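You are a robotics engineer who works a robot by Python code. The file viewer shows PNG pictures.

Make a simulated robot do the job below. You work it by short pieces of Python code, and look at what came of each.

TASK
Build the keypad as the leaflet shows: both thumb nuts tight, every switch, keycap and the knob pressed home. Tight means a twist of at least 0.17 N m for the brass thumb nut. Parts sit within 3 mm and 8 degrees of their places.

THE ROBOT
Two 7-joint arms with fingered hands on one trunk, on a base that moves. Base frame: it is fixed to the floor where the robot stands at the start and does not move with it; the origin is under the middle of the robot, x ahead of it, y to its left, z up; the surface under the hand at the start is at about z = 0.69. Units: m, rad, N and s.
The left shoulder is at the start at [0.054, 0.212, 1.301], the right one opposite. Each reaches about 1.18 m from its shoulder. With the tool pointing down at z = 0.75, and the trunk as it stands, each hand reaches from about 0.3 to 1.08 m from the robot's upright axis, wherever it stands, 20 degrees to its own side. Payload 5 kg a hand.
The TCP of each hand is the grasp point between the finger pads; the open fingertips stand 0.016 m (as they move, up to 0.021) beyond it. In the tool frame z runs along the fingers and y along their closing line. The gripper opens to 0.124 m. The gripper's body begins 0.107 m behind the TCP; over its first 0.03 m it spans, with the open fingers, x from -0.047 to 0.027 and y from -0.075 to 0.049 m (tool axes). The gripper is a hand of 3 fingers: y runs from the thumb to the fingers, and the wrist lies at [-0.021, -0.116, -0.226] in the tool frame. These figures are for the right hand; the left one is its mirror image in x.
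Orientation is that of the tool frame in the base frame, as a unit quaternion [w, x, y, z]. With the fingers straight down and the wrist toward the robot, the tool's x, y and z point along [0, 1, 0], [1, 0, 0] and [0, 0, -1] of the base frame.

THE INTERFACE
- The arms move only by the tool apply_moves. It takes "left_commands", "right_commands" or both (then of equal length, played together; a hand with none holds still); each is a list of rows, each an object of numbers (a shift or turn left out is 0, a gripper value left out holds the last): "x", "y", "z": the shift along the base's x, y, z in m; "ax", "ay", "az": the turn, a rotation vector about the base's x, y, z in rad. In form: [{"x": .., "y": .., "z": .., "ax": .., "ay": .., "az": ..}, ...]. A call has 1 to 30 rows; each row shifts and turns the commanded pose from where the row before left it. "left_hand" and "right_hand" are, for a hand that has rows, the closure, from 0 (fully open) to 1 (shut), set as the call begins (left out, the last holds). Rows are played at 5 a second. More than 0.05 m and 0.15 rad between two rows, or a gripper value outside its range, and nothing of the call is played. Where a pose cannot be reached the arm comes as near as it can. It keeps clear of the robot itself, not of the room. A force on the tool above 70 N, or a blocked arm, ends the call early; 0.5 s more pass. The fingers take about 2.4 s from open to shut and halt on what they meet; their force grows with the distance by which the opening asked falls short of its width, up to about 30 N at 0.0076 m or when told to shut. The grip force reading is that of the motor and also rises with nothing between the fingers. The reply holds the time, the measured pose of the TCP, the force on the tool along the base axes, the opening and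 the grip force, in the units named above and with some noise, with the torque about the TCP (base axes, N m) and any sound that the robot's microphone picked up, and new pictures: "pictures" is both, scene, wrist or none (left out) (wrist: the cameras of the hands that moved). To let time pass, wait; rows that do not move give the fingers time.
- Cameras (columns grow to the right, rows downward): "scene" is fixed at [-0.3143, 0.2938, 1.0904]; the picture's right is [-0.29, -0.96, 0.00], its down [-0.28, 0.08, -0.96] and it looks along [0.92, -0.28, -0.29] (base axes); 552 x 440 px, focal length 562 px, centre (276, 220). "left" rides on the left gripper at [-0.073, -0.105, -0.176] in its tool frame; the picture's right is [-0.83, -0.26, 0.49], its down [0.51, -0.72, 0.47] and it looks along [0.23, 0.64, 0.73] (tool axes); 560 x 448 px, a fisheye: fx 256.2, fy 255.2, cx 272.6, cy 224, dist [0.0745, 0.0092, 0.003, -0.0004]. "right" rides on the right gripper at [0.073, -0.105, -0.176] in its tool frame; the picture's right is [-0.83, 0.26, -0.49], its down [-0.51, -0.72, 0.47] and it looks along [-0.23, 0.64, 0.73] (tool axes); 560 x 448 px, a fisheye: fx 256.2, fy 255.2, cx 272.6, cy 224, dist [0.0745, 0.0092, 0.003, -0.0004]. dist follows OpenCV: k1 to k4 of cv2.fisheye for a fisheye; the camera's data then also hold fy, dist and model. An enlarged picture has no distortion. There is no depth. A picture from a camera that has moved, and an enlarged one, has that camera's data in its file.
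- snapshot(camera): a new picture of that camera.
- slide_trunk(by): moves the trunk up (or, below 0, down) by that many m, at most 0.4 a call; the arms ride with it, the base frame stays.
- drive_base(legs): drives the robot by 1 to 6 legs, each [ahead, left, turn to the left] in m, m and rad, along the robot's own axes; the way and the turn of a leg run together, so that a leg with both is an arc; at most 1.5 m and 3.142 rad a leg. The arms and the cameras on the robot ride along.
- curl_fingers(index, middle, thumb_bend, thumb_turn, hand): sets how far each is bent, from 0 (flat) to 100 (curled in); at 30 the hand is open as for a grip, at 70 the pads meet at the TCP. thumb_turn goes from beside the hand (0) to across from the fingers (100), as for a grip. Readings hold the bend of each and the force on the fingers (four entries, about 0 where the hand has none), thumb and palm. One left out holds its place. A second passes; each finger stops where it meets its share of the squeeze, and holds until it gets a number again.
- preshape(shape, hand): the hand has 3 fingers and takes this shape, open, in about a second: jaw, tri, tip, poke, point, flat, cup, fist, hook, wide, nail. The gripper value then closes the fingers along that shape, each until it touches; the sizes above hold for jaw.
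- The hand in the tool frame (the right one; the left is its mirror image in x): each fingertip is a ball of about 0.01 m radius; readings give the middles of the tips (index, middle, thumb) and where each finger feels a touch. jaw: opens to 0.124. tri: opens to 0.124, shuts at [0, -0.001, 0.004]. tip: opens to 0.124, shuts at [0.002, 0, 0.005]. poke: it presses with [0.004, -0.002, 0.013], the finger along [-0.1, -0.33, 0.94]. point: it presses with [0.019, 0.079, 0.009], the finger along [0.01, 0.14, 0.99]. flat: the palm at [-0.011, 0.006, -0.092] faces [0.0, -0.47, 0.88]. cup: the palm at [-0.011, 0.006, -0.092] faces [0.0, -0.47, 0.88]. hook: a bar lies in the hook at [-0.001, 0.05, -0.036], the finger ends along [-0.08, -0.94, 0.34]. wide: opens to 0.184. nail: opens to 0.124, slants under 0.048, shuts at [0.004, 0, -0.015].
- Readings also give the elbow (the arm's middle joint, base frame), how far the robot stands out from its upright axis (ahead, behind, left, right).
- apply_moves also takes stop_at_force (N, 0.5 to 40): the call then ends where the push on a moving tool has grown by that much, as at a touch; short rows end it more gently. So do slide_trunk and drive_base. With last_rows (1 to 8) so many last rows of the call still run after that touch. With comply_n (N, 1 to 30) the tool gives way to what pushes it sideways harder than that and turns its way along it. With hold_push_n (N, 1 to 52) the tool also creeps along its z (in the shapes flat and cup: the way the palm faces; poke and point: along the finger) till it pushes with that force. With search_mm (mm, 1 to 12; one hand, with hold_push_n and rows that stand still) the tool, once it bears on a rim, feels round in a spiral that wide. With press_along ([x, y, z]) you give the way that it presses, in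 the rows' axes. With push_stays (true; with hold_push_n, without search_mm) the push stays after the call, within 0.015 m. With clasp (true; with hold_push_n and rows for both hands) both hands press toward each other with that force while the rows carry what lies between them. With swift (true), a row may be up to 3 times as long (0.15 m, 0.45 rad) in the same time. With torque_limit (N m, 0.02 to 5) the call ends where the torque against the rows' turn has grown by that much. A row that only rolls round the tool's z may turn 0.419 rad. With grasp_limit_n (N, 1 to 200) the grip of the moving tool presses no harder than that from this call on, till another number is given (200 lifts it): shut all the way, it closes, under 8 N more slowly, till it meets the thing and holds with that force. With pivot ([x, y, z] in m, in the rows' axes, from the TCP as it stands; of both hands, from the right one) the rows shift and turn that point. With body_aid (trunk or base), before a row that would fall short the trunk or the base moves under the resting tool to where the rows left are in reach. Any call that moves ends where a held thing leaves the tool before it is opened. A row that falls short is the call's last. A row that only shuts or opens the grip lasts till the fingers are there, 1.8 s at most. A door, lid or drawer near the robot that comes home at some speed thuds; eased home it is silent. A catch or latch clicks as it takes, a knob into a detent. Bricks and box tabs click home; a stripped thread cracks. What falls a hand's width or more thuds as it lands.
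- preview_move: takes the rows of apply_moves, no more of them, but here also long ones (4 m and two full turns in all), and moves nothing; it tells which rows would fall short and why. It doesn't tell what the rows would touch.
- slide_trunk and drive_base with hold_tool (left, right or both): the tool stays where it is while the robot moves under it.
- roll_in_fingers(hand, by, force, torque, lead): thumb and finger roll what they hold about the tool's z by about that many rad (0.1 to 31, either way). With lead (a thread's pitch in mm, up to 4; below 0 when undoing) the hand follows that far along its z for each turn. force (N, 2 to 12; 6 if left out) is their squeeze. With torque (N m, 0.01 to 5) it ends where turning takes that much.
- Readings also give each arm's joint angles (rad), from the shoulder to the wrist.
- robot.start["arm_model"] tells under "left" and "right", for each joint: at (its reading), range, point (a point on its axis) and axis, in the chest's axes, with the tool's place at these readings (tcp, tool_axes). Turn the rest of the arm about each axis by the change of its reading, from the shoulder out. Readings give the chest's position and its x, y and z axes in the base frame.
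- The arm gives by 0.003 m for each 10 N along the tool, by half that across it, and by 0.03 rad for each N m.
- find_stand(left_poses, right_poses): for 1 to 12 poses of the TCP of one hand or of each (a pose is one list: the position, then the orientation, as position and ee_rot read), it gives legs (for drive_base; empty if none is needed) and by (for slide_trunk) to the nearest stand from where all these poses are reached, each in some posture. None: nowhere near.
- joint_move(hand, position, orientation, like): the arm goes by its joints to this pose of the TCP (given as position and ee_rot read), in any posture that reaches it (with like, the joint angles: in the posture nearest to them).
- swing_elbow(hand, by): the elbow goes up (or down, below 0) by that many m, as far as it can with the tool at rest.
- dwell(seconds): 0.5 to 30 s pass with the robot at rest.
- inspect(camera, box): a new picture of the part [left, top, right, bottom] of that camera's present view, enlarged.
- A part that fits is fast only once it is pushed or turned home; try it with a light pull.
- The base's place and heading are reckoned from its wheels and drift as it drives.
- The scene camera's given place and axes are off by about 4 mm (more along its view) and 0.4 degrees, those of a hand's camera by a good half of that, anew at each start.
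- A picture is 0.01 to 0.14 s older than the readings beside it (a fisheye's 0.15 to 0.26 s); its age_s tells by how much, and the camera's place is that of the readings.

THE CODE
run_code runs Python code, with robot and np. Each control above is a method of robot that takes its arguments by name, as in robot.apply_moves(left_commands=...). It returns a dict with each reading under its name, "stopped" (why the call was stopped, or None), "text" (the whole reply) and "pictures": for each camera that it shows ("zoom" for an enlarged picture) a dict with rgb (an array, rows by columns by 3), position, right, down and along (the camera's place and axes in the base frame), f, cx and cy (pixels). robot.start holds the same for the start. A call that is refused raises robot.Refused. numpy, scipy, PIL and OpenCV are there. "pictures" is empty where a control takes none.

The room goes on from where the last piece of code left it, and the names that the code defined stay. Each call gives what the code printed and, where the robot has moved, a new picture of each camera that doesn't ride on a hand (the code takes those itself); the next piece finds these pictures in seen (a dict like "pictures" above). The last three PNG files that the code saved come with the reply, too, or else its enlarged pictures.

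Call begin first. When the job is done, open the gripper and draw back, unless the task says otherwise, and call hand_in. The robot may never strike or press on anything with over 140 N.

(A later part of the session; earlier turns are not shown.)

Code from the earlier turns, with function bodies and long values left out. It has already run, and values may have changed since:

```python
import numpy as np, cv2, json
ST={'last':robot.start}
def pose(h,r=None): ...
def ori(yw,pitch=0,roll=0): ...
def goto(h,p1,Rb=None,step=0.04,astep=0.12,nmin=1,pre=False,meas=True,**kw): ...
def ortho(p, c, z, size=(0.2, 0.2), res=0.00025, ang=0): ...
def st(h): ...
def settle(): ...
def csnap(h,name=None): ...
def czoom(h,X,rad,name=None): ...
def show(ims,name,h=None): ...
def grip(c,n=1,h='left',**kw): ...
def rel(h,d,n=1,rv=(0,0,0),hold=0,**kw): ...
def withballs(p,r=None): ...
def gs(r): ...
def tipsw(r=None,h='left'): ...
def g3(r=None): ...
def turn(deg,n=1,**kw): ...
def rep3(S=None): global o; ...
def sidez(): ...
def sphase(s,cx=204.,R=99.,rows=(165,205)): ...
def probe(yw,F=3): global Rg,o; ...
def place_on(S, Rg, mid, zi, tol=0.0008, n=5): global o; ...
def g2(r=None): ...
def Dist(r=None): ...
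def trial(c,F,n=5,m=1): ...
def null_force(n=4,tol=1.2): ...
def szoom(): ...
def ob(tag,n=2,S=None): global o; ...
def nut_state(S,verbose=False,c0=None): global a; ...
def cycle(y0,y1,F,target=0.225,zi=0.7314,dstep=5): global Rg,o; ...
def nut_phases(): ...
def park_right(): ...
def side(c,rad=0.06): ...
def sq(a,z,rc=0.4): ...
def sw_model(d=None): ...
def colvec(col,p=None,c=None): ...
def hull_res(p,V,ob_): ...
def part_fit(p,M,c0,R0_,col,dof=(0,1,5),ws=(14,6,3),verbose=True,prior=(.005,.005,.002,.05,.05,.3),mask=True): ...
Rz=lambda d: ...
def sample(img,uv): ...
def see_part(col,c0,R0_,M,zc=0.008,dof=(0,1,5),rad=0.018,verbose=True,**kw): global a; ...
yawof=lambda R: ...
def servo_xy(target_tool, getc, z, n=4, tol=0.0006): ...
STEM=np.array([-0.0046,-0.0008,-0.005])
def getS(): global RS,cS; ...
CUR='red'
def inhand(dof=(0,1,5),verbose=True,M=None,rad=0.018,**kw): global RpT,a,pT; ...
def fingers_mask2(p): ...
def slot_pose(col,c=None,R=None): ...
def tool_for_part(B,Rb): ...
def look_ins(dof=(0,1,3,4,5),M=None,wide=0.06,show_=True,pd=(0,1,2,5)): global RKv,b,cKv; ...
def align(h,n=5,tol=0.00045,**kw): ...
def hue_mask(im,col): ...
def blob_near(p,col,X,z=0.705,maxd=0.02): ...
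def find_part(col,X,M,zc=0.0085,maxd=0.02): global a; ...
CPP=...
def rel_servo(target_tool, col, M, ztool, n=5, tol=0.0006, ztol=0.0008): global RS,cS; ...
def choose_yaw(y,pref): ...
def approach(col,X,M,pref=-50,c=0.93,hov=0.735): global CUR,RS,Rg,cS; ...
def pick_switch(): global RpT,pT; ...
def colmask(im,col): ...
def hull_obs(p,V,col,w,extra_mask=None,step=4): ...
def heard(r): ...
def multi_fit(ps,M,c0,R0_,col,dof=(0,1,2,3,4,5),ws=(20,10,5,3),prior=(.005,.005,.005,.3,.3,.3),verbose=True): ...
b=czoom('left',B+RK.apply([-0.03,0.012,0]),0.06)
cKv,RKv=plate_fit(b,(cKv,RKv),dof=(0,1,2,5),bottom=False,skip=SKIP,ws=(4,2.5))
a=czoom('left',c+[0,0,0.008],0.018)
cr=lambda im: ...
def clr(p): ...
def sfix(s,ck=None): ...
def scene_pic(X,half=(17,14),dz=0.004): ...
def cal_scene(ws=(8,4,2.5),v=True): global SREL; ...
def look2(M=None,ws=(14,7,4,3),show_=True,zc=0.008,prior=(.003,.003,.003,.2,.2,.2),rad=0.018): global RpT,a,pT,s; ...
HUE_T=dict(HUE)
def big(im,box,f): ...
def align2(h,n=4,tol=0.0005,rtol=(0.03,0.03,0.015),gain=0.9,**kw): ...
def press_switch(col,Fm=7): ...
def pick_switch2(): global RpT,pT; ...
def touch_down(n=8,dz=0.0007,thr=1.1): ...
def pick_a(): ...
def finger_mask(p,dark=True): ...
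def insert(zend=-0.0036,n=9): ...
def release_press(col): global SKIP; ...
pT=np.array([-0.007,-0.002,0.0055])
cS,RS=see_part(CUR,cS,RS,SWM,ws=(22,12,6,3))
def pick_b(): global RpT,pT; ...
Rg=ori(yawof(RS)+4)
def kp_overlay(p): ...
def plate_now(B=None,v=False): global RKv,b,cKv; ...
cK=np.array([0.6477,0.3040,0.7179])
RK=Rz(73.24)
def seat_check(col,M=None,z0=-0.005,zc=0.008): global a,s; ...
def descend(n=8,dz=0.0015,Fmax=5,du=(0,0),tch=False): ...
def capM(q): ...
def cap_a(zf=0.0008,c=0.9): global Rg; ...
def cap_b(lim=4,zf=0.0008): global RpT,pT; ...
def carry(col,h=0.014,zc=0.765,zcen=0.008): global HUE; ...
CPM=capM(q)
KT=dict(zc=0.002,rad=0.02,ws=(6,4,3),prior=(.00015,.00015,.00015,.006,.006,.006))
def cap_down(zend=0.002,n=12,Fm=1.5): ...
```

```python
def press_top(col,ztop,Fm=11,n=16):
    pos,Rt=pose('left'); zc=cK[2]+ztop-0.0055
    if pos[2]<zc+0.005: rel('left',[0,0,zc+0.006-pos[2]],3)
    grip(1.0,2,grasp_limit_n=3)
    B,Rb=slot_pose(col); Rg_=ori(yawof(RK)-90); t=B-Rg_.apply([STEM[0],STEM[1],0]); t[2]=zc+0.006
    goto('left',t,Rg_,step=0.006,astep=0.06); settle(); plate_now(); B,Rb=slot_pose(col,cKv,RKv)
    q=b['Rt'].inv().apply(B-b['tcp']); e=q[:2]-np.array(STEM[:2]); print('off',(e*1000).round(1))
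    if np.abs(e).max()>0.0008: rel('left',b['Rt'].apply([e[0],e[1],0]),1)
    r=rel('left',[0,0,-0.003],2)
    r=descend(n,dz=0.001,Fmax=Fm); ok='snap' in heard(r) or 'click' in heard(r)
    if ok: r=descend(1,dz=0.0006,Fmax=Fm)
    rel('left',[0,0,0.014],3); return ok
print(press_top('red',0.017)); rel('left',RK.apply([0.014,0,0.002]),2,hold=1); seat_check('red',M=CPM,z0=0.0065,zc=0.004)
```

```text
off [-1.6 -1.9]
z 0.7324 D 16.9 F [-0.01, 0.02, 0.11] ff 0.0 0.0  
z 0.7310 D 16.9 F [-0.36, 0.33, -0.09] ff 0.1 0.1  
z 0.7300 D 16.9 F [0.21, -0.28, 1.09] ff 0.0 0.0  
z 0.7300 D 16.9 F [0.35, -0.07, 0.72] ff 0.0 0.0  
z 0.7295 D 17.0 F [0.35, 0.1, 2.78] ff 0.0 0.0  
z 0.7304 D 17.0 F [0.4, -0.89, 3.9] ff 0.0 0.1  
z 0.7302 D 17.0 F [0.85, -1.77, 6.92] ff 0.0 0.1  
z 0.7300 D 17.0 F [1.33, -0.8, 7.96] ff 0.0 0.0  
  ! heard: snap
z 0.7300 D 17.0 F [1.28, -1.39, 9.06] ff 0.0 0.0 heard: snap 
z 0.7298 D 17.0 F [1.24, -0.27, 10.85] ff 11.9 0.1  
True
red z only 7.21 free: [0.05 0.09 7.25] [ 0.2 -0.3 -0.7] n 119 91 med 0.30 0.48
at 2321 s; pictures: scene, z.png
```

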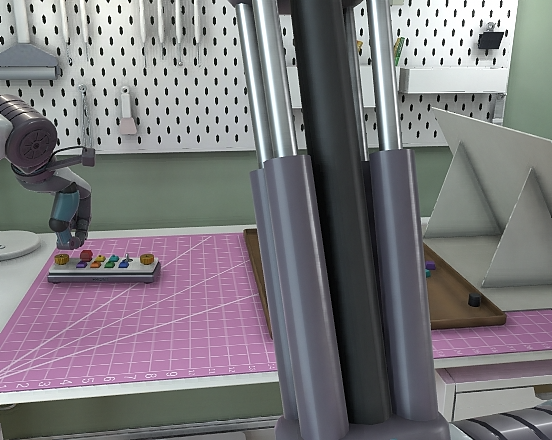

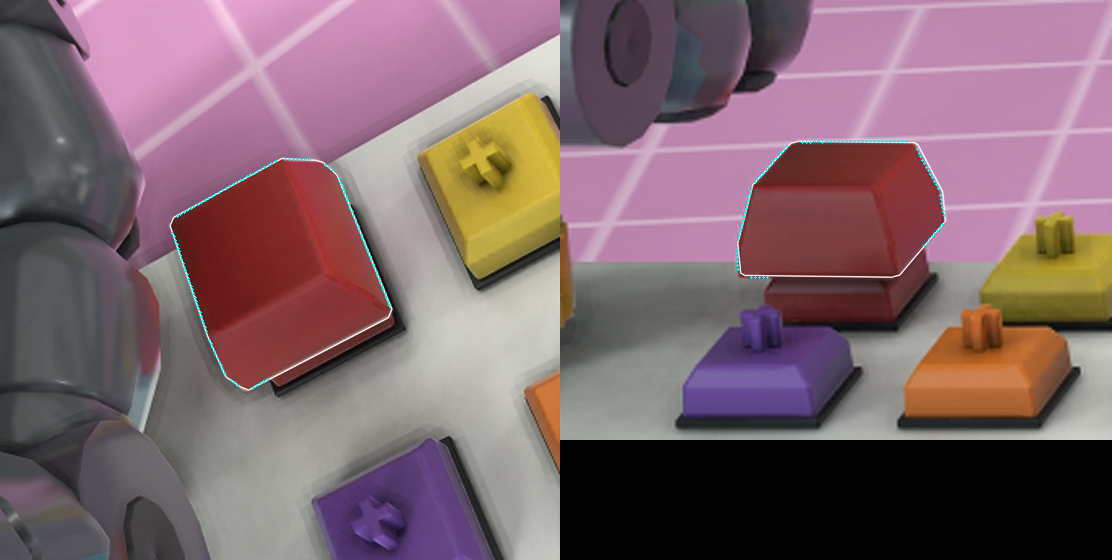

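```python
HUE=HUE_T
def find_part(col,X,M,zc=0.0075,maxd=0.02):
    global a
    X=np.array([X[0],X[1],0.705]); w=czoom('left',X,0.04); c=blob_near(w,col,X,0.697+zc,maxd)
    if c is None: print(col,'not found'); a=w; a['dbg']=w['rgb']; return None
    c[2]=0.697; a=czoom('left',c+[0,0,zc],0.022); withballs(a); res=[]
    for y in(0,22,45,67):
        c1,R1=part_fit(a,M,c,Rz(y),col,ws=(22,12,6,3),verbose=False,prior=(.005,.005,.002,.05,.05,1.)); res.append((a['n']/(0.5+a['med']),c1,R1))
    _,c,R=max(res,key=lambda q:q[0]); return part_fit(a,M,c,R,col,ws=(4,3))
print(approach('yellow',np.array(CPP['yellow'])-[0.004,0],CPM,pref=-55,c=0.89)); print(cS,yawof(RS),ST['last']['left_elbow']); w=czoom('left',cS,0.08); show([a['dbg'],w],'z.png')
```

```text
yellow n 142 med 0.24 c [ 0.4981 -0.165   0.697 ] ypr [75.  0.  0.] tool [-20.1   0.7  36. ]
True
[ 0.4981 -0.165   0.697 ] -14.962379625133707 [0.3691, 0.3879, 0.9424]
at 2328 s; pictures: scene, z.png
```

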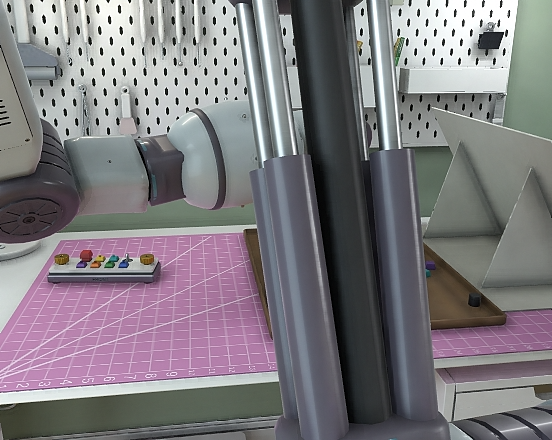

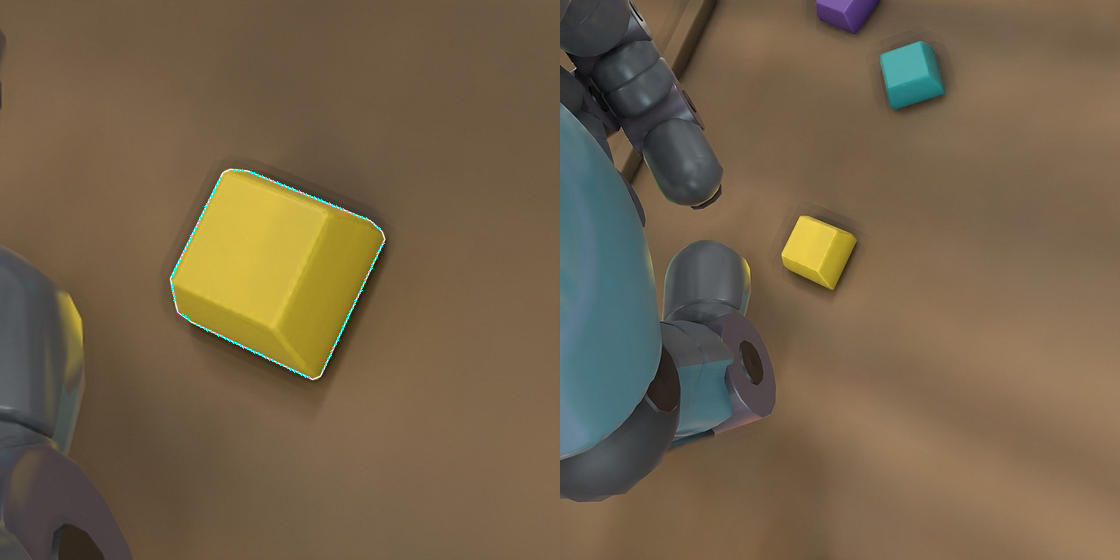

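```python
CAPP=np.array([-0.0038,-0.0013])
def cap_a(zf=0.0008,c=0.885):
    global Rg
    Rg=ori(yawof(RS)+4.5); t=cS-Rg.apply([*CAPP,0]); t[2]=0.707
    grip(c,1,grasp_limit_n=200)
    r=goto('left',t+[0,0,0.014],Rg,step=0.012,astep=0.09); goto('left',t,Rg,step=0.005); print(*g2())
    rel_servo(CAPP,CUR,CPM,0.0075,n=3); return rel_servo(CAPP,CUR,CPM,zf,n=4,tol=0.0008)
e=cap_a(); print(*g2())
if np.abs(e).max()<0.0015: cap_b()
```

```text
D 35.3 x [-4.6, -2.4] z [719.4, 722.5] ff 0.0 0.0 gf 0.0 F [0.7, 0.4, -0.2] None Tz 0.0
  e [-0.7 -1.5  1.2] n 95 med 0.24 yaw -14.6 [0.09, -0.08, -0.19]
  e [-1.1 -1.  -0.6] n 98 med 0.20 yaw -14.5 [0.38, 0.11, 0.38]
  e [1.1 1.7 1.3] n 93 med 0.24 yaw -14.7 [-0.09, 0.05, -0.19]
  e [1.  1.7 8. ] n 93 med 0.22 yaw -14.7 [-0.42, -0.02, 0.13]
  e [-0.5 -0.4 -1.3] n 101 med 0.20 yaw -14.6 [0.17, 0.33, -0.27]
  e [-0.6 -0.5 -0.4] n 99 med 0.21 yaw -14.6 [-0.12, 0.18, -0.23]
D 35.3 x [-4.6, -2.4] z [710.9, 714.0] ff 0.0 0.0 gf 0.0 F [0.5, -0.4, 0.1] [-0.12, 0.18, -0.23] Tz -0.01
D 30.6 x [-4.9, -3.4] z [712.2, 714.3] ff 3.7 4.6 gf 4.2 F [-0.3, -0.1, 2.1] [-0.27, -0.01, 1.24] Tz 0.02 [[0.0002, 0.0088, -0.0055], None, [0.0007, -0.0086, -0.0056]]
D 30.6 x [-4.9, -3.4] z [718.4, 720.5] ff 3.5 3.5 gf 4.4 F [0.2, 0.0, -0.4] None Tz 0.01 [[-0.0002, 0.0077, -0.0063], None, [-0.0001, -0.0069, -0.0059]]
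yellow n 78 med 0.18 c [ 0.4988 -0.1658  0.7027] ypr [-17.   -0.2   0. ] tool [-4.7 -1.   0.8]
yellow n 79 med 0.18 c [ 0.4989 -0.1658  0.7027] ypr [-17.2  -1.    0.1] tool [-4.7 -1.   0.8]
yellow n 96 med 0.21 c [ 0.4997 -0.1664  0.7108] ypr [-17.3  -1.2  -0.2] tool [-4.7 -1.   0.8]
moved in hand [-0.01  0.    0.  ] D 30.6
at 2340 s; pictures: scene, z.png
```

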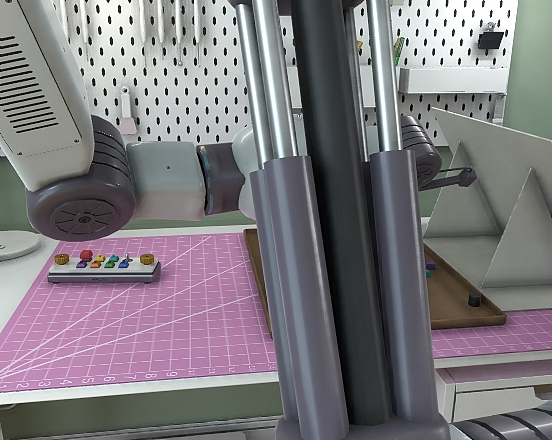

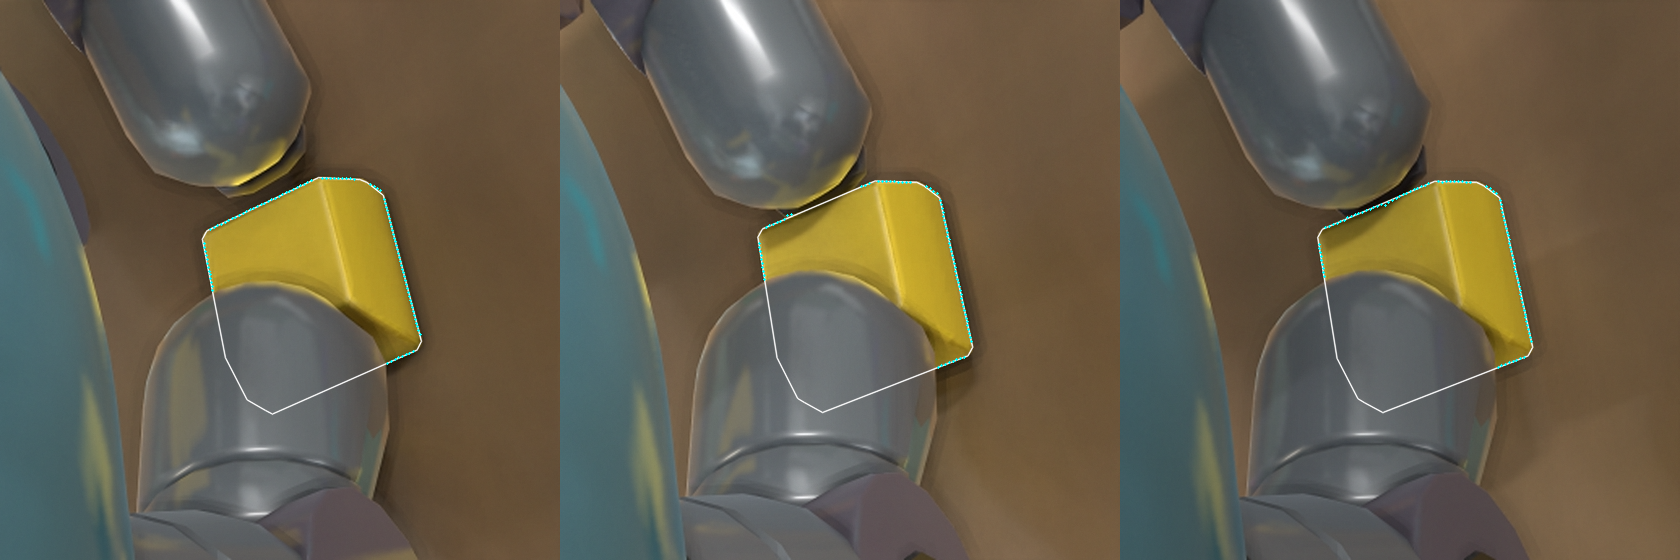

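```python
print(ST['last']['left_fingertips'])
KF=dict(zc=0.002,rad=0.02,ws=(10,5,3))
def cap_place(col):
    carry(col,h=0.022,zc=0.757,zcen=0.002); d=align2(0.021,n=3,tol=0.001,rtol=(0.025,0.03,0.015),**KF)
    if np.abs(d).max()>0.003: return 'off'
    rel('left',d*[.8,.8,0]+[0,0,d[2]-0.0085],4); return cap_down(zend=0.0073,Fm=1.2)
print(cap_place('yellow'))
```

```text
[[-0.0049, 0.015, -0.0144], [0.012, -0.0047, -0.0667], [-0.0034, -0.0155, -0.0165]]
hand ypr [-9.7  1.1  0.3]
D 31.9 x [-4.6, -3.4] z [770.1, 773.1] ff 3.6 3.7 gf 4.1 F [0.1, 0.6, -0.6] None Tz 0.02 [0.3219, 0.7229, 1.0633]
yellow n 75 med 0.14 c [0.6617 0.3114 0.7553] ypr [-14.4   2.3  -0.1] tool [-4.7 -0.9  0.8]
yellow uvz [ 1.41  0.26 20.67] rot [0.7 0.9 0.2] n 64 60 med 0.17 0.49 pT [-4.3 -0.3  1.9] kp [0.6483 0.3041 0.7174] 73.15 F [-0.4, -0.15, 0.29] D 31.9
yellow uvz [ 1.38  0.32 20.67] rot [0.7 0.8 0.2] n 65 60 med 0.17 0.46 pT [-4.3 -0.3  1.9] kp [0.6484 0.3044 0.7175] 73.28 F [0.47, -0.03, -0.25] D 31.9
yellow uvz [ 1.39  0.3  20.7 ] rot [0.7 0.9 0.1] n 64 61 med 0.16 0.39 pT [-4.3 -0.3  1.9] kp [0.6484 0.3044 0.7175] 73.28 F [-0.31, -0.23, 0.14] D 31.9
yellow uvz [ 0.38  0.36 20.62] rot [1.2 1.5 0.5] n 64 54 med 0.12 0.35 pT [-4.3 -0.4  1.8] kp [0.6484 0.3048 0.7178] 73.14 F [-0.04, 0.23, -0.03] D 31.9
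yellow uvz [-0.62  0.87 14.24] rot [ 0.6  2.2 -1.5] n 56 48 med 0.25 0.45 pT [-4.2 -0.7  1.3] kp [0.6475 0.3037 0.7183] 73.40 F [-0.1, 0.26, 0.2] D 32.3
    [-0.9, 0.3, -0.5] 
yellow uvz [-0.46 -0.8  12.87] rot [ 0.7  2.  -1.4] n 59 48 med 0.23 0.39 pT [-4.1 -0.6  1.6] kp [0.6484 0.3037 0.7183] 73.34 F [-0.17, -0.18, -0.29] D 32.3
    [-0.8, 0.0, -0.4] 
yellow uvz [ 0.21 -0.07 11.53] rot [-1.  -5.5 -3.1] n 57 50 med 0.26 0.27 pT [-4.4 -1.3  1.8] kp [0.6486 0.3045 0.7186] 73.32 F [0.02, 0.16, -0.44] D 31.3
doubt
at 2354 s; pictures: scene, z.png
```

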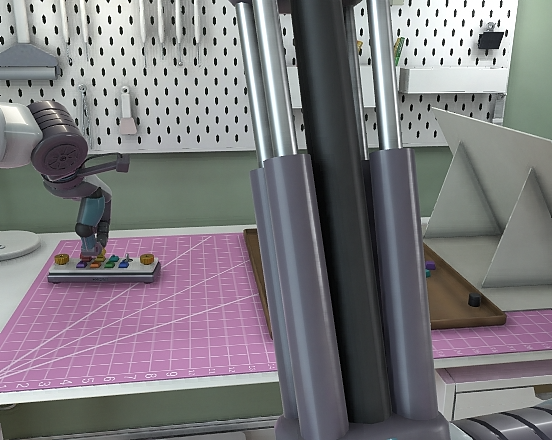

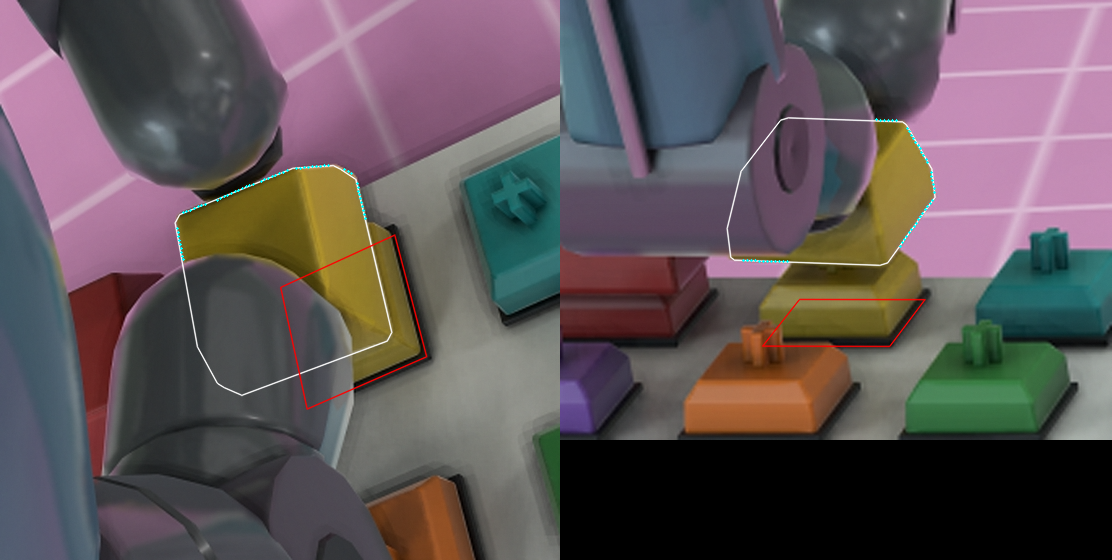

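```python
d,dR=look2(**KF); pos,Rt=pose('left')
rel('left',d*[1,1,0]+[0,0,d[2]+0.0103],2,rv=dR.as_rotvec()*0.8,pivot=list(Rt.apply(pT)))
d,dR=look2(**KF)
if np.abs(d[:2]).max()<0.0013 and np.abs(dR.as_rotvec()).max()<0.07: print(cap_down(zend=0.0073,Fm=1.2))
```

```text
yellow uvz [ 0.31 -0.13 11.57] rot [-0.8 -5.1 -3.3] n 54 52 med 0.22 0.27 pT [-4.3 -1.3  1.8] kp [0.6486 0.3045 0.7186] 73.32 F [-0.17, -0.36, -0.26] D 31.6
yellow uvz [-0.25  0.13 10.23] rot [ 0.5 -1.1 -0.4] n 54 51 med 0.24 0.18 pT [-4.3 -1.3  1.8] kp [0.6482 0.3041 0.7175] 73.27 F [-0.28, 0.01, 0.13] D 31.6
yellow uvz [-0.23  0.08 10.15] rot [ 0.4 -0.7 -0.5] n 54 51 med 0.25 0.25 pT [-4.2 -1.2  1.9] kp [0.6481 0.3042 0.7174] 73.29 F [-0.21, 0.19, -0.09] D 31.6
    [0.2, -0.1, 0.6] 
yellow uvz [-0.11  0.46  8.86] rot [0.3 1.4 1.2] n 54 45 med 0.27 0.14 pT [-4.2 -0.8  1.7] kp [0.6472 0.3041 0.7172] 73.29 F [0.51, -0.44, -0.03] D 30.7
    [0.3, -0.1, 0.1] 
yellow uvz [0.23 0.36 7.24] rot [-3.7  2.1  1.4] n 53 38 med 0.25 0.23 pT [-4.8 -0.8  1.4] kp [0.6477 0.3031 0.7175] 73.30 F [-0.26, -0.36, -0.06] D 31.0
low
at 2359 s; pictures: scene, z.png
```

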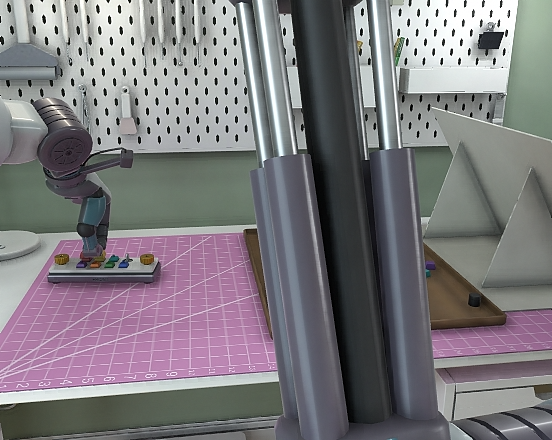

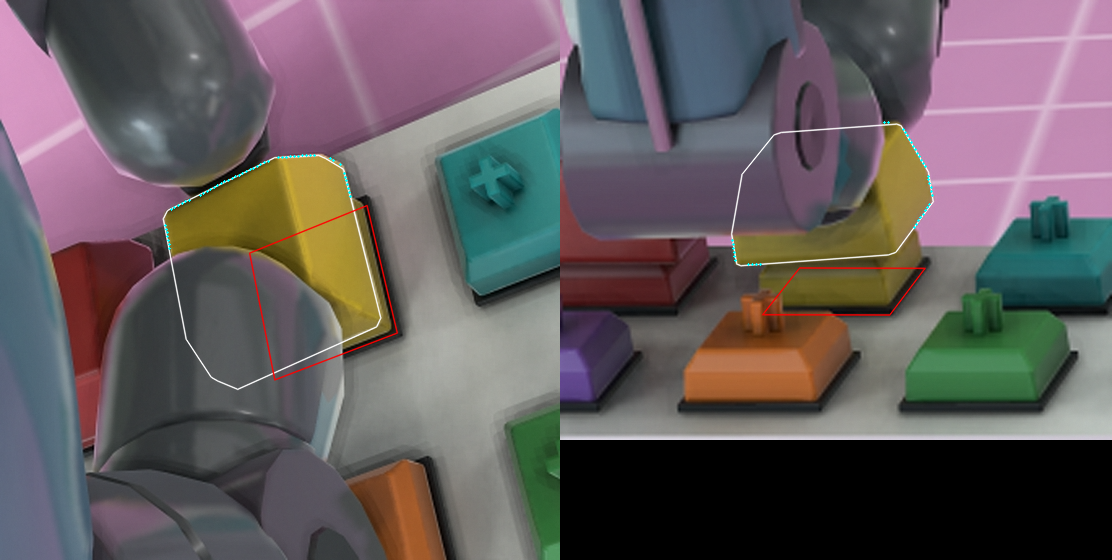

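```python
def cap_release_press(col,c=0.89):
    r=grip(c,3,grasp_limit_n=5); print(*g2()); r=rel('left',[0,0,0.012],4,hold=1); rel('left',RK.apply([0.013,0,0.001]),2,hold=1)
    e,dR=seat_check(col,M=CPM,z0=0.007,zc=0.004)
    if np.abs(e[:2]).max()>0.0015 or abs(e[2]-0.007)>0.0015 or np.abs(dR.as_rotvec()).max()>0.09: return 'look'
    ok=press_top(col,0.017,Fm=13); rel('left',RK.apply([0.014,0,0.002]),2,hold=1); seat_check(col,M=CPM,z0=0.007,zc=0.004); return ok
print(cap_release_press('yellow'))
```

```text
D 35.2 x [-5.2, -2.5] z [741.1, 744.1] ff 0.0 0.0 gf 0.0 F [-0.1, 0.4, -0.5] [-0.15, -0.08, -0.05] Tz 0.01
yellow z only 6.99 free: [0.04 0.47 7.21] [0.5 0.4 2.2] n 151 88 med 0.24 0.30
off [-0.7  0.2]
z 0.7324 D 18.3 F [0.15, 0.22, -0.14] ff 0.1 0.0  
z 0.7303 D 18.3 F [-0.45, -0.25, -0.11] ff 0.1 0.0  
z 0.7303 D 18.3 F [-0.22, 0.0, -0.16] ff 0.0 0.1  
z 0.7292 D 18.3 F [0.32, -0.42, 2.13] ff 0.0 0.0  
z 0.7292 D 18.5 F [0.46, 0.22, 4.09] ff 0.0 0.1  
z 0.7292 D 18.5 F [1.03, 0.39, 5.88] ff 0.1 0.0  
z 0.7291 D 18.5 F [1.53, -0.02, 7.54] ff 10.6 0.0  
  ! heard: snap
z 0.7288 D 18.5 F [0.94, 0.69, 9.4] ff 0.0 0.0 heard: snap 
z 0.7288 D 18.5 F [1.02, 0.42, 8.84] ff 0.0 0.0  
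yellow z only 7.26 free: [0.03 0.05 7.28] [ 0.1 -0.5  1.5] n 120 90 med 0.18 0.22
True
at 2375 s; pictures: scene, z.png
```

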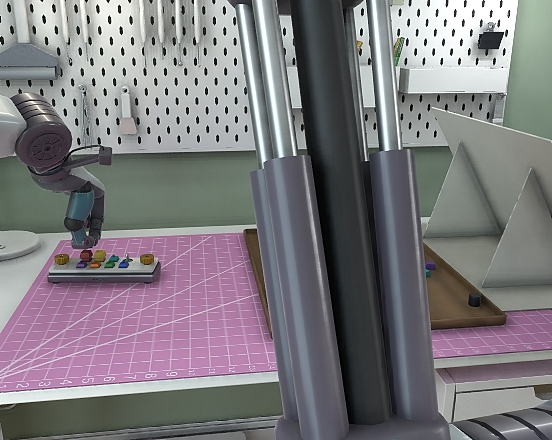

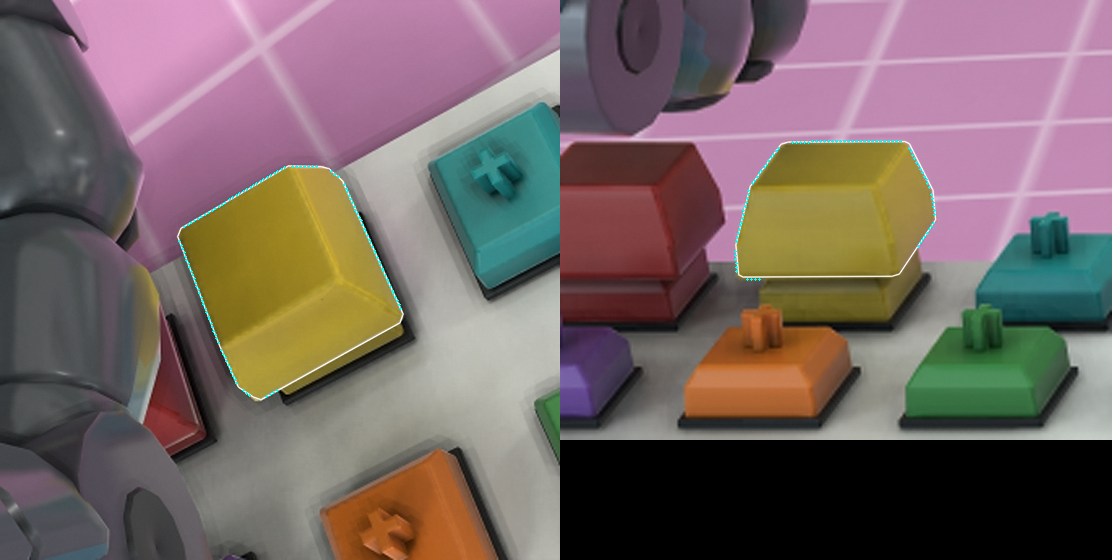

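```python
HUE=HUE_T
print(approach('teal',np.array(CPP['teal'])-[0.004,0],CPM,pref=-62,c=0.885)); print(cS,yawof(RS),ST['last']['left_elbow']); w=czoom('left',cS,0.08); show([a['dbg'],w,csnap('left')],'z.png')
```

```text
teal n 141 med 0.26 c [ 0.478  -0.2267  0.697 ] ypr [20.7  0.   0. ] tool [-19.4  -2.8  35.9]
True
[ 0.478  -0.2267  0.697 ] -69.3253806208856 [0.425, 0.33, 1.009]
at 2383 s; pictures: scene, z.png
```

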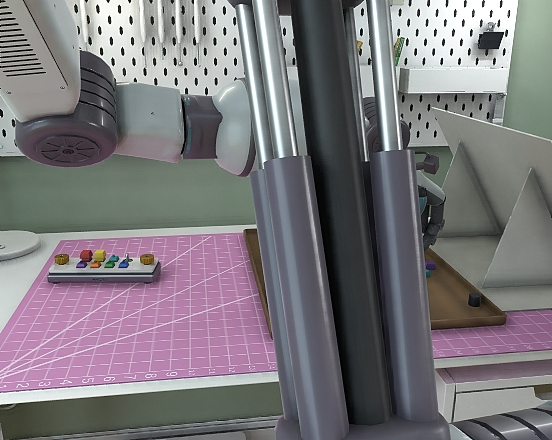

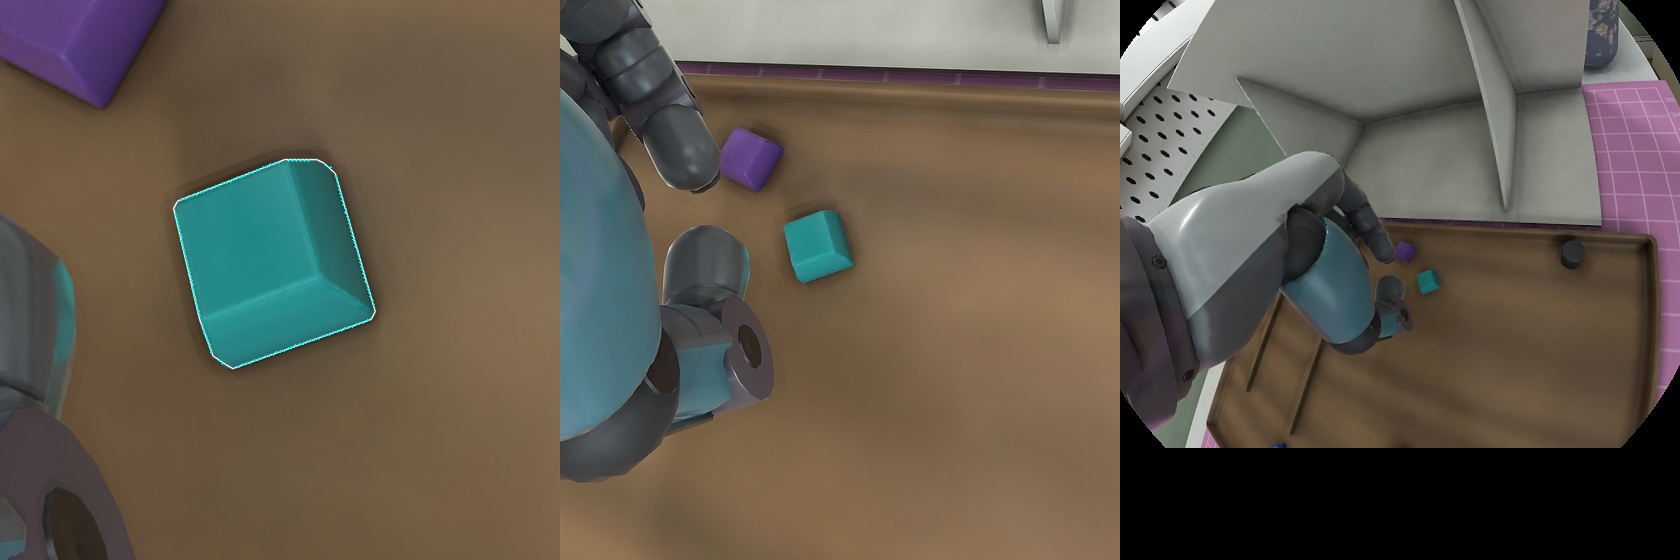

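```python
e=cap_a(zf=0.0000); print(*g2())
if np.abs(e).max()<0.0015: cap_b(lim=3,zf=0.0002)
```

```text
D 34.2 x [-4.7, -2.7] z [721.2, 723.0] ff 0.0 0.0 gf 0.1 F [0.7, -0.6, -0.4] None Tz 0.02
  e [-2.1 -0.3  2. ] n 101 med 0.23 yaw -69.1 [-0.41, -0.16, -0.42]
  e [0.2 0.5 0.7] n 95 med 0.19 yaw -69.1 [-0.01, -0.18, 0.14]
  e [0.3 0.4 8.3] n 95 med 0.17 yaw -69.1 [-0.02, -0.32, 0.14]
  e [ 0.8  0.9 -0.1] n 90 med 0.38 yaw -69.4 [-0.16, 0.41, 0.03]
  e [ 0.7 -0.7 -0.1] n 96 med 0.19 yaw -69.2 [0.31, -0.09, -0.05]
D 34.2 x [-4.7, -2.7] z [711.7, 713.5] ff 0.0 0.0 gf 0.1 F [-0.5, 0.7, 0.6] [0.31, -0.09, -0.05] Tz 0.0
D 30.9 x [-5.9, -3.3] z [711.6, 714.1] ff 2.3 2.3 gf 3.0 F [-0.2, 0.8, 0.2] [-0.08, -0.26, 1.04] Tz -0.01 [[-0.0002, 0.0086, -0.0067], None, [0.0027, -0.0079, -0.0057]]
D 30.9 x [-5.9, -3.3] z [715.9, 718.4] ff 2.1 2.1 gf 2.7 F [0.0, -0.2, 1.1] None Tz 0.01 [[-0.0006, 0.0079, -0.0062], None, [0.0022, -0.0078, -0.0059]]
teal n 81 med 0.25 c [ 0.4792 -0.2303  0.7016] ypr [-68.8   0.2   0. ] tool [-3.5 -0.6  0.2]
teal n 81 med 0.27 c [ 0.4791 -0.2302  0.7016] ypr [-68.6   1.    0.1] tool [-3.5 -0.7  0.2]
teal n 79 med 0.18 c [ 0.4803 -0.2282  0.7103] ypr [-69.1   0.   -0.6] tool [-3.6 -0.6  0.2]
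moved in hand [-0.09  0.08 -0.  ] D 30.9
at 2392 s; pictures: scene, z.png
```

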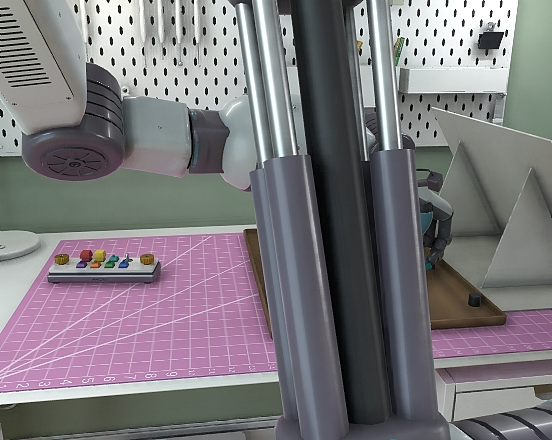

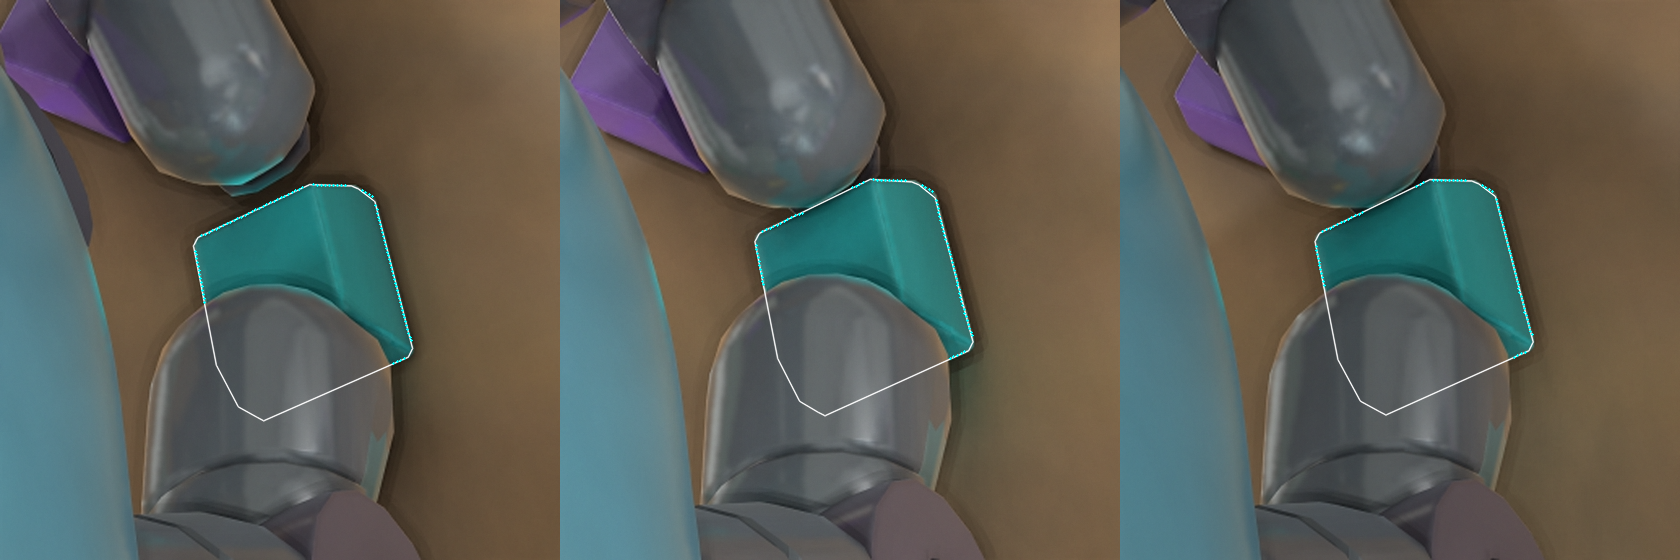

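```python
def cap_down(zend=0.0075,n=12,Fm=1.2):
    for i in range(n):
        d,dR=look2(**KT); z=-d[2]; rv=dR.as_rotvec(); ang=np.abs(rv).max(); F=ST['last']['left_mean force']
        if z<zend: return 'low'
        if np.abs(F).max()>Fm: return 'force'
        if np.abs(d[:2]).max()>0.0025 or ang>0.16 or a['n']<20 or a['med']>1.2: return 'doubt'
        lat=np.where(np.abs(d[:2])>0.0005,d[:2]*0.7,0); rv=np.where(np.abs(rv)>[0.05,0.05,0.035],rv*0.8,0)
        dz=0.0015 if ((np.abs(d[:2]).max()<0.001 and not rv.any()) or z>0.012) else 0
        pos,Rt=pose('left'); r=rel('left',[lat[0],lat[1],-dz],2 if rv.any() else 1,rv=rv,hold=1,**(dict(pivot=list(Rt.apply(pT))) if rv.any() else {})); print('   ',r['left_wrist_force'],heard(r))
    return 'n'
print(cap_place('teal'))
```

```text
hand ypr [-12.4   0.2   0.6]
D 30.9 x [-5.9, -3.3] z [769.0, 771.5] ff 1.9 1.9 gf 2.8 F [-0.5, -0.7, -0.4] None Tz -0.02 [0.3205, 0.7109, 1.0463]
teal n 88 med 0.21 c [0.6566 0.2902 0.7554] ypr [-16.6  -0.    1.7] tool [-3.6 -0.7  0.2]
teal uvz [ 0.74 -0.31 24.37] rot [-0.3  0.2 -0.1] n 72 53 med 0.23 0.16 pT [-3.6 -0.8  0.1] kp [0.6481 0.3041 0.7173] 73.29 F [-0.34, -0.5, 0.19] D 30.9
teal uvz [ 0.77 -0.26 24.34] rot [-0.4  0.1 -0.2] n 72 52 med 0.23 0.21 pT [-3.6 -0.8  0.1] kp [0.6481 0.3041 0.7174] 73.29 F [-0.01, -0.18, -0.05] D 30.9
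teal uvz [ 0.77 -0.28 24.38] rot [-0.4  0.3 -0.1] n 72 51 med 0.22 0.22 pT [-3.6 -0.8  0.1] kp [0.648  0.3041 0.7173] 73.29 F [0.36, -0.1, 0.11] D 30.9
teal uvz [-0.31  0.78 20.28] rot [-0.6  0.3 -0.4] n 62 50 med 0.24 0.10 pT [-3.6 -0.8  0.1] kp [0.6476 0.3042 0.7181] 73.31 F [-0.27, -0.21, -0.03] D 30.9
teal uvz [-0.13 -0.7  12.21] rot [-0.5  0.2 -0.3] n 55 35 med 0.26 0.23 pT [-3.6 -0.8  0.1] kp [0.6472 0.3035 0.7174] 73.32 F [0.31, 0.3, -0.29] D 30.9
    [-0.9, 0.0, -0.6] 
teal uvz [-0.16 -0.67 10.25] rot [-0.4  0.1 -0.3] n 53 33 med 0.25 0.21 pT [-3.6 -0.8  0.2] kp [0.6479 0.3046 0.7173] 73.31 F [0.25, 0.0, -0.02] D 30.9
    [-0.8, -0.3, 1.0] 
teal uvz [ 0.74 -0.58  9.46] rot [-1.4  0.1 -0.3] n 49 31 med 0.27 0.22 pT [-3.7 -0.8 -0. ] kp [0.6479 0.3043 0.717 ] 73.31 F [0.07, -0.04, 0.09] D 30.9
    [-0.8, 0.5, 0.0] 
teal uvz [-0.45 -0.16  7.65] rot [-1.3  0.1  1.1] n 76 29 med 0.78 0.30 pT [-3.8 -1.1  0.1] kp [0.6483 0.304  0.7179] 73.33 F [-0.36, 0.19, 0.24] D 30.9
    [-0.1, -0.1, 1.1] 
teal uvz [-0.15 -0.31  6.89] rot [-0.5  0.1 -0.7] n 78 30 med 0.26 0.22 pT [-3.6 -0.9  0. ] kp [0.6478 0.3034 0.7172] 73.35 F [-0.27, -0.17, 1.27] D 30.9
low
at 2409 s; pictures: scene, z.png
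```

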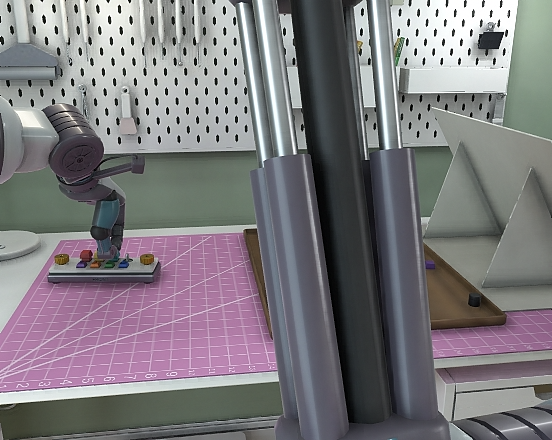

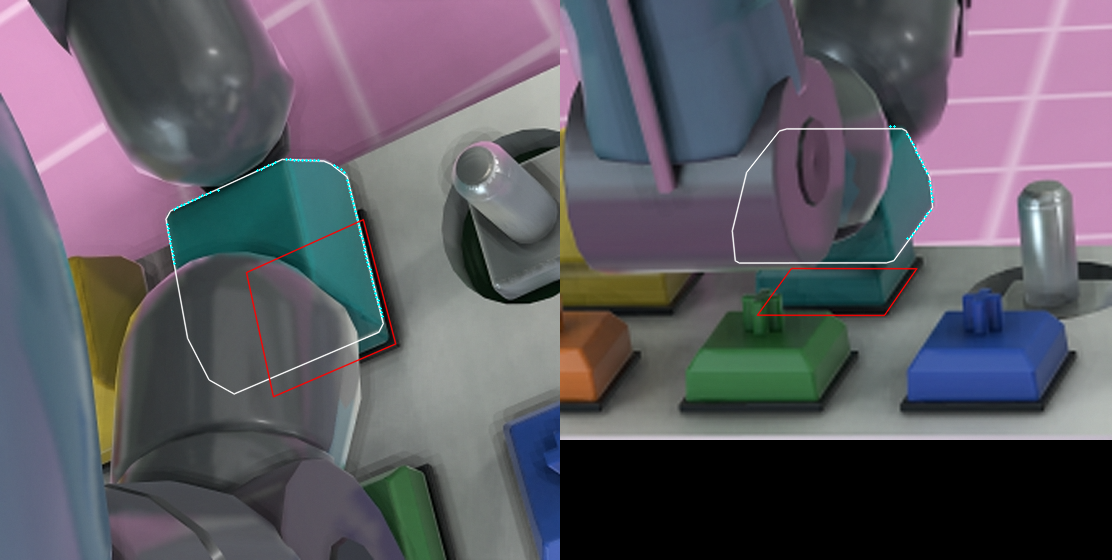

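```python
print(cap_release_press('teal'))
```

```text
D 34.9 x [-5.7, -3.0] z [737.6, 740.5] ff 0.1 0.0 gf 0.0 F [-0.6, 0.2, 0.1] [0.1, -0.21, 0.49] Tz -0.01
teal z only 7.27 free: [-0.25 -0.08  7.22] [ 0.8 -0.3  0.1] n 121 90 med 0.29 0.38
off [-0.1  0.1]
z 0.7325 D 17.3 F [-0.06, -0.08, -0.48] ff 0.0 0.0  
z 0.7312 D 17.3 F [0.12, 0.32, 0.64] ff 0.0 0.0  
z 0.7312 D 17.3 F [0.04, 0.26, 0.31] ff 0.1 0.1  
z 0.7309 D 17.7 F [0.33, 0.49, 1.59] ff 0.1 0.1  
z 0.7290 D 16.1 F [0.5, 0.08, 4.01] ff 0.0 0.0  
z 0.7288 D 16.1 F [0.88, -0.66, 5.54] ff 9.9 0.0  
z 0.7288 D 16.1 F [1.25, -1.89, 8.26] ff 12.0 0.0  
z 0.7291 D 16.1 F [0.55, -0.3, 8.04] ff 11.9 0.0  
  ! heard: snap
z 0.7289 D 16.1 F [1.12, -1.43, 9.71] ff 13.2 0.0 heard: snap 
z 0.7287 D 16.1 F [0.78, -1.29, 10.87] ff 14.1 0.0  
teal z only 7.14 free: [-0.05  0.25  7.46] [ 0.6 -0.2  0.1] n 121 90 med 0.27 0.48
True
at 2426 s; pictures: scene, z.png
```

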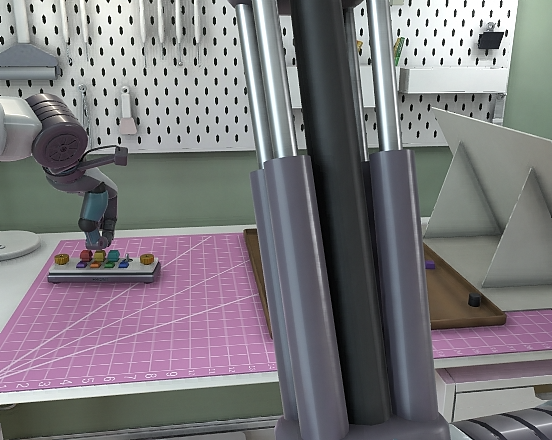

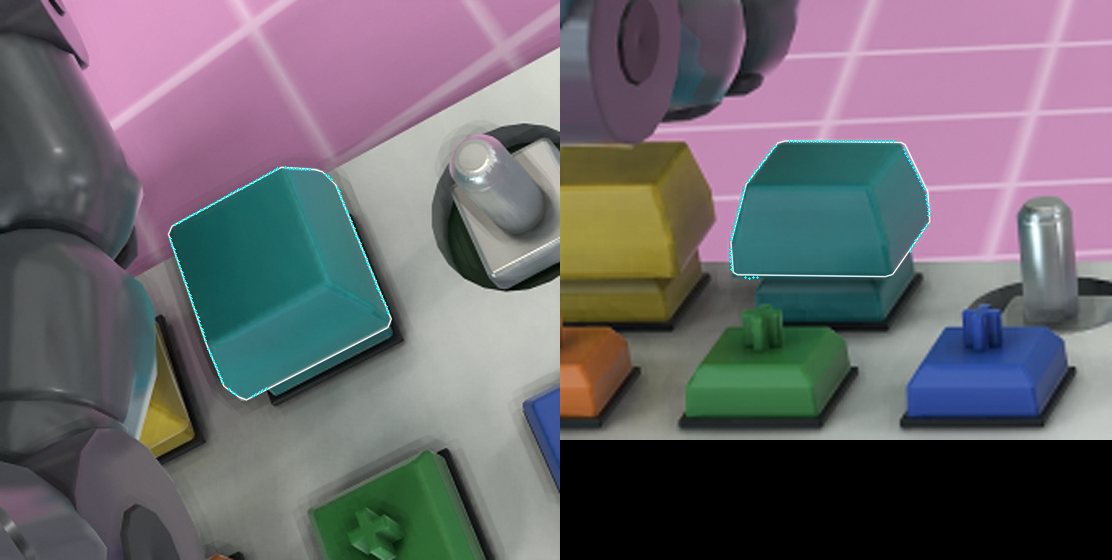

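```python
HUE=HUE_T
print(approach('purple',np.array(CPP['purple'])-[0.004,0],CPM,pref=-62,c=0.885)); print(cS,yawof(RS),ST['last']['left_elbow']); w=czoom('left',cS,0.06)
o=ortho(w,cS,0.705,size=(0.1,0.1),res=0.0002); show([a['dbg'],w,o],'z.png')
```

```text
purple n 112 med 0.00 c [ 0.5095 -0.2593  0.697 ] ypr [66.8  0.   0. ] tool [-16.5   1.4  39.2]
True
[ 0.5095 -0.2593  0.697 ] -23.212189421814074 [0.4203, 0.299, 1.014]
at 2434 s; pictures: scene, z.png
```

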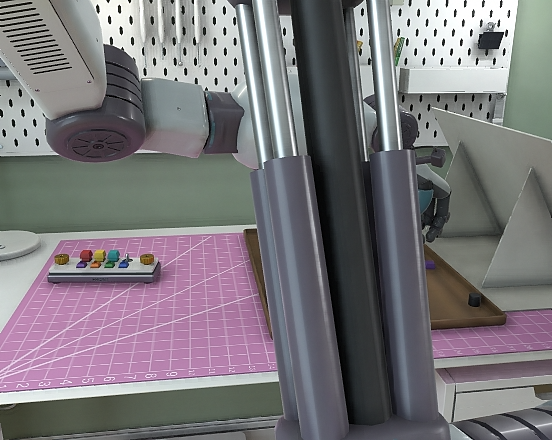

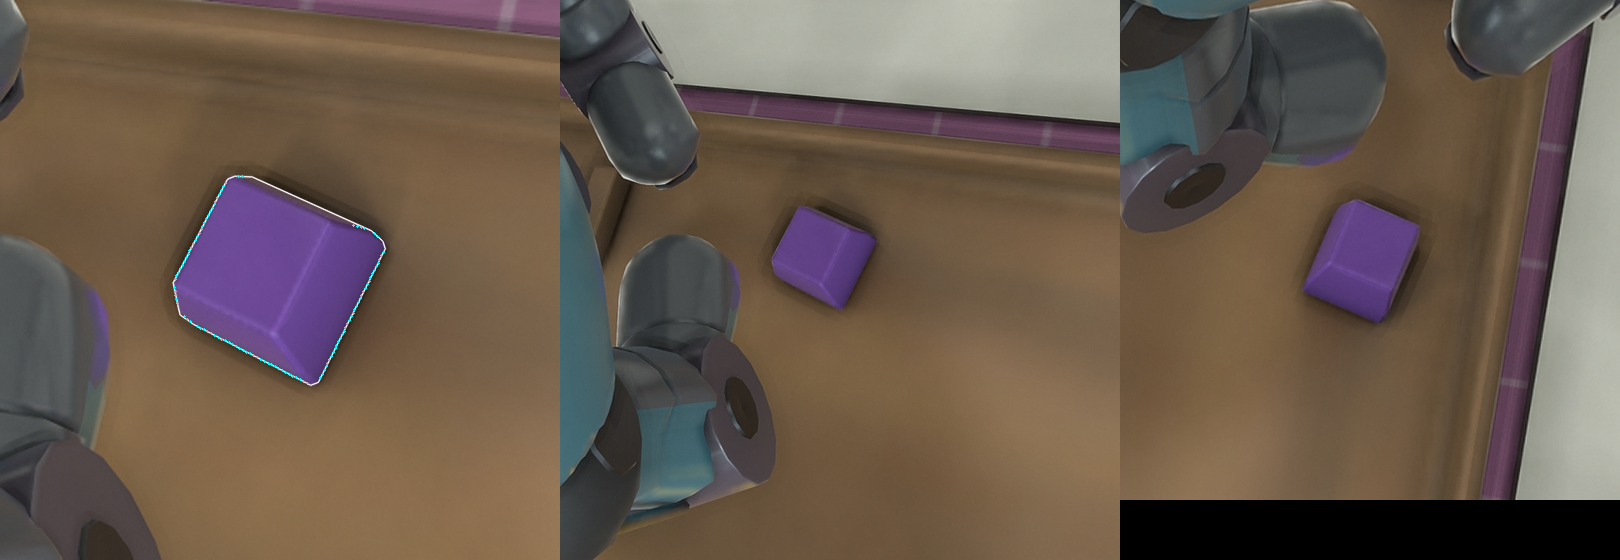

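```python
RS=Rz(yawof(RS)-90); Rg=ori(yawof(RS)+4.5); t=cS-Rg.apply([*CAPP,0]); t[2]=0.698
goto('left',t,Rg,step=0.01,astep=0.09,pre=True); print(ST['last']['left_joint angles'])
print([ (j['range']) for j in robot.start['arm_model']['left']['joints']] if 'joints' in robot.start['arm_model']['left'] else robot.start['arm_model']['left'].keys())
```

```text
every row is in reach
left fingertips at the last pose, as now bent (base frame): [[0.504, -0.276, 0.713], [0.528, -0.261, 0.756], [0.517, -0.243, 0.716]]
[1.274, -0.154, -1.571, 1.306, 0.616, -0.918, 0.511]
dict_keys(['at', 'range', 'point', 'axis', 'slides', 'tcp', 'tool_axes'])
at 2434 s; pictures: scene
```

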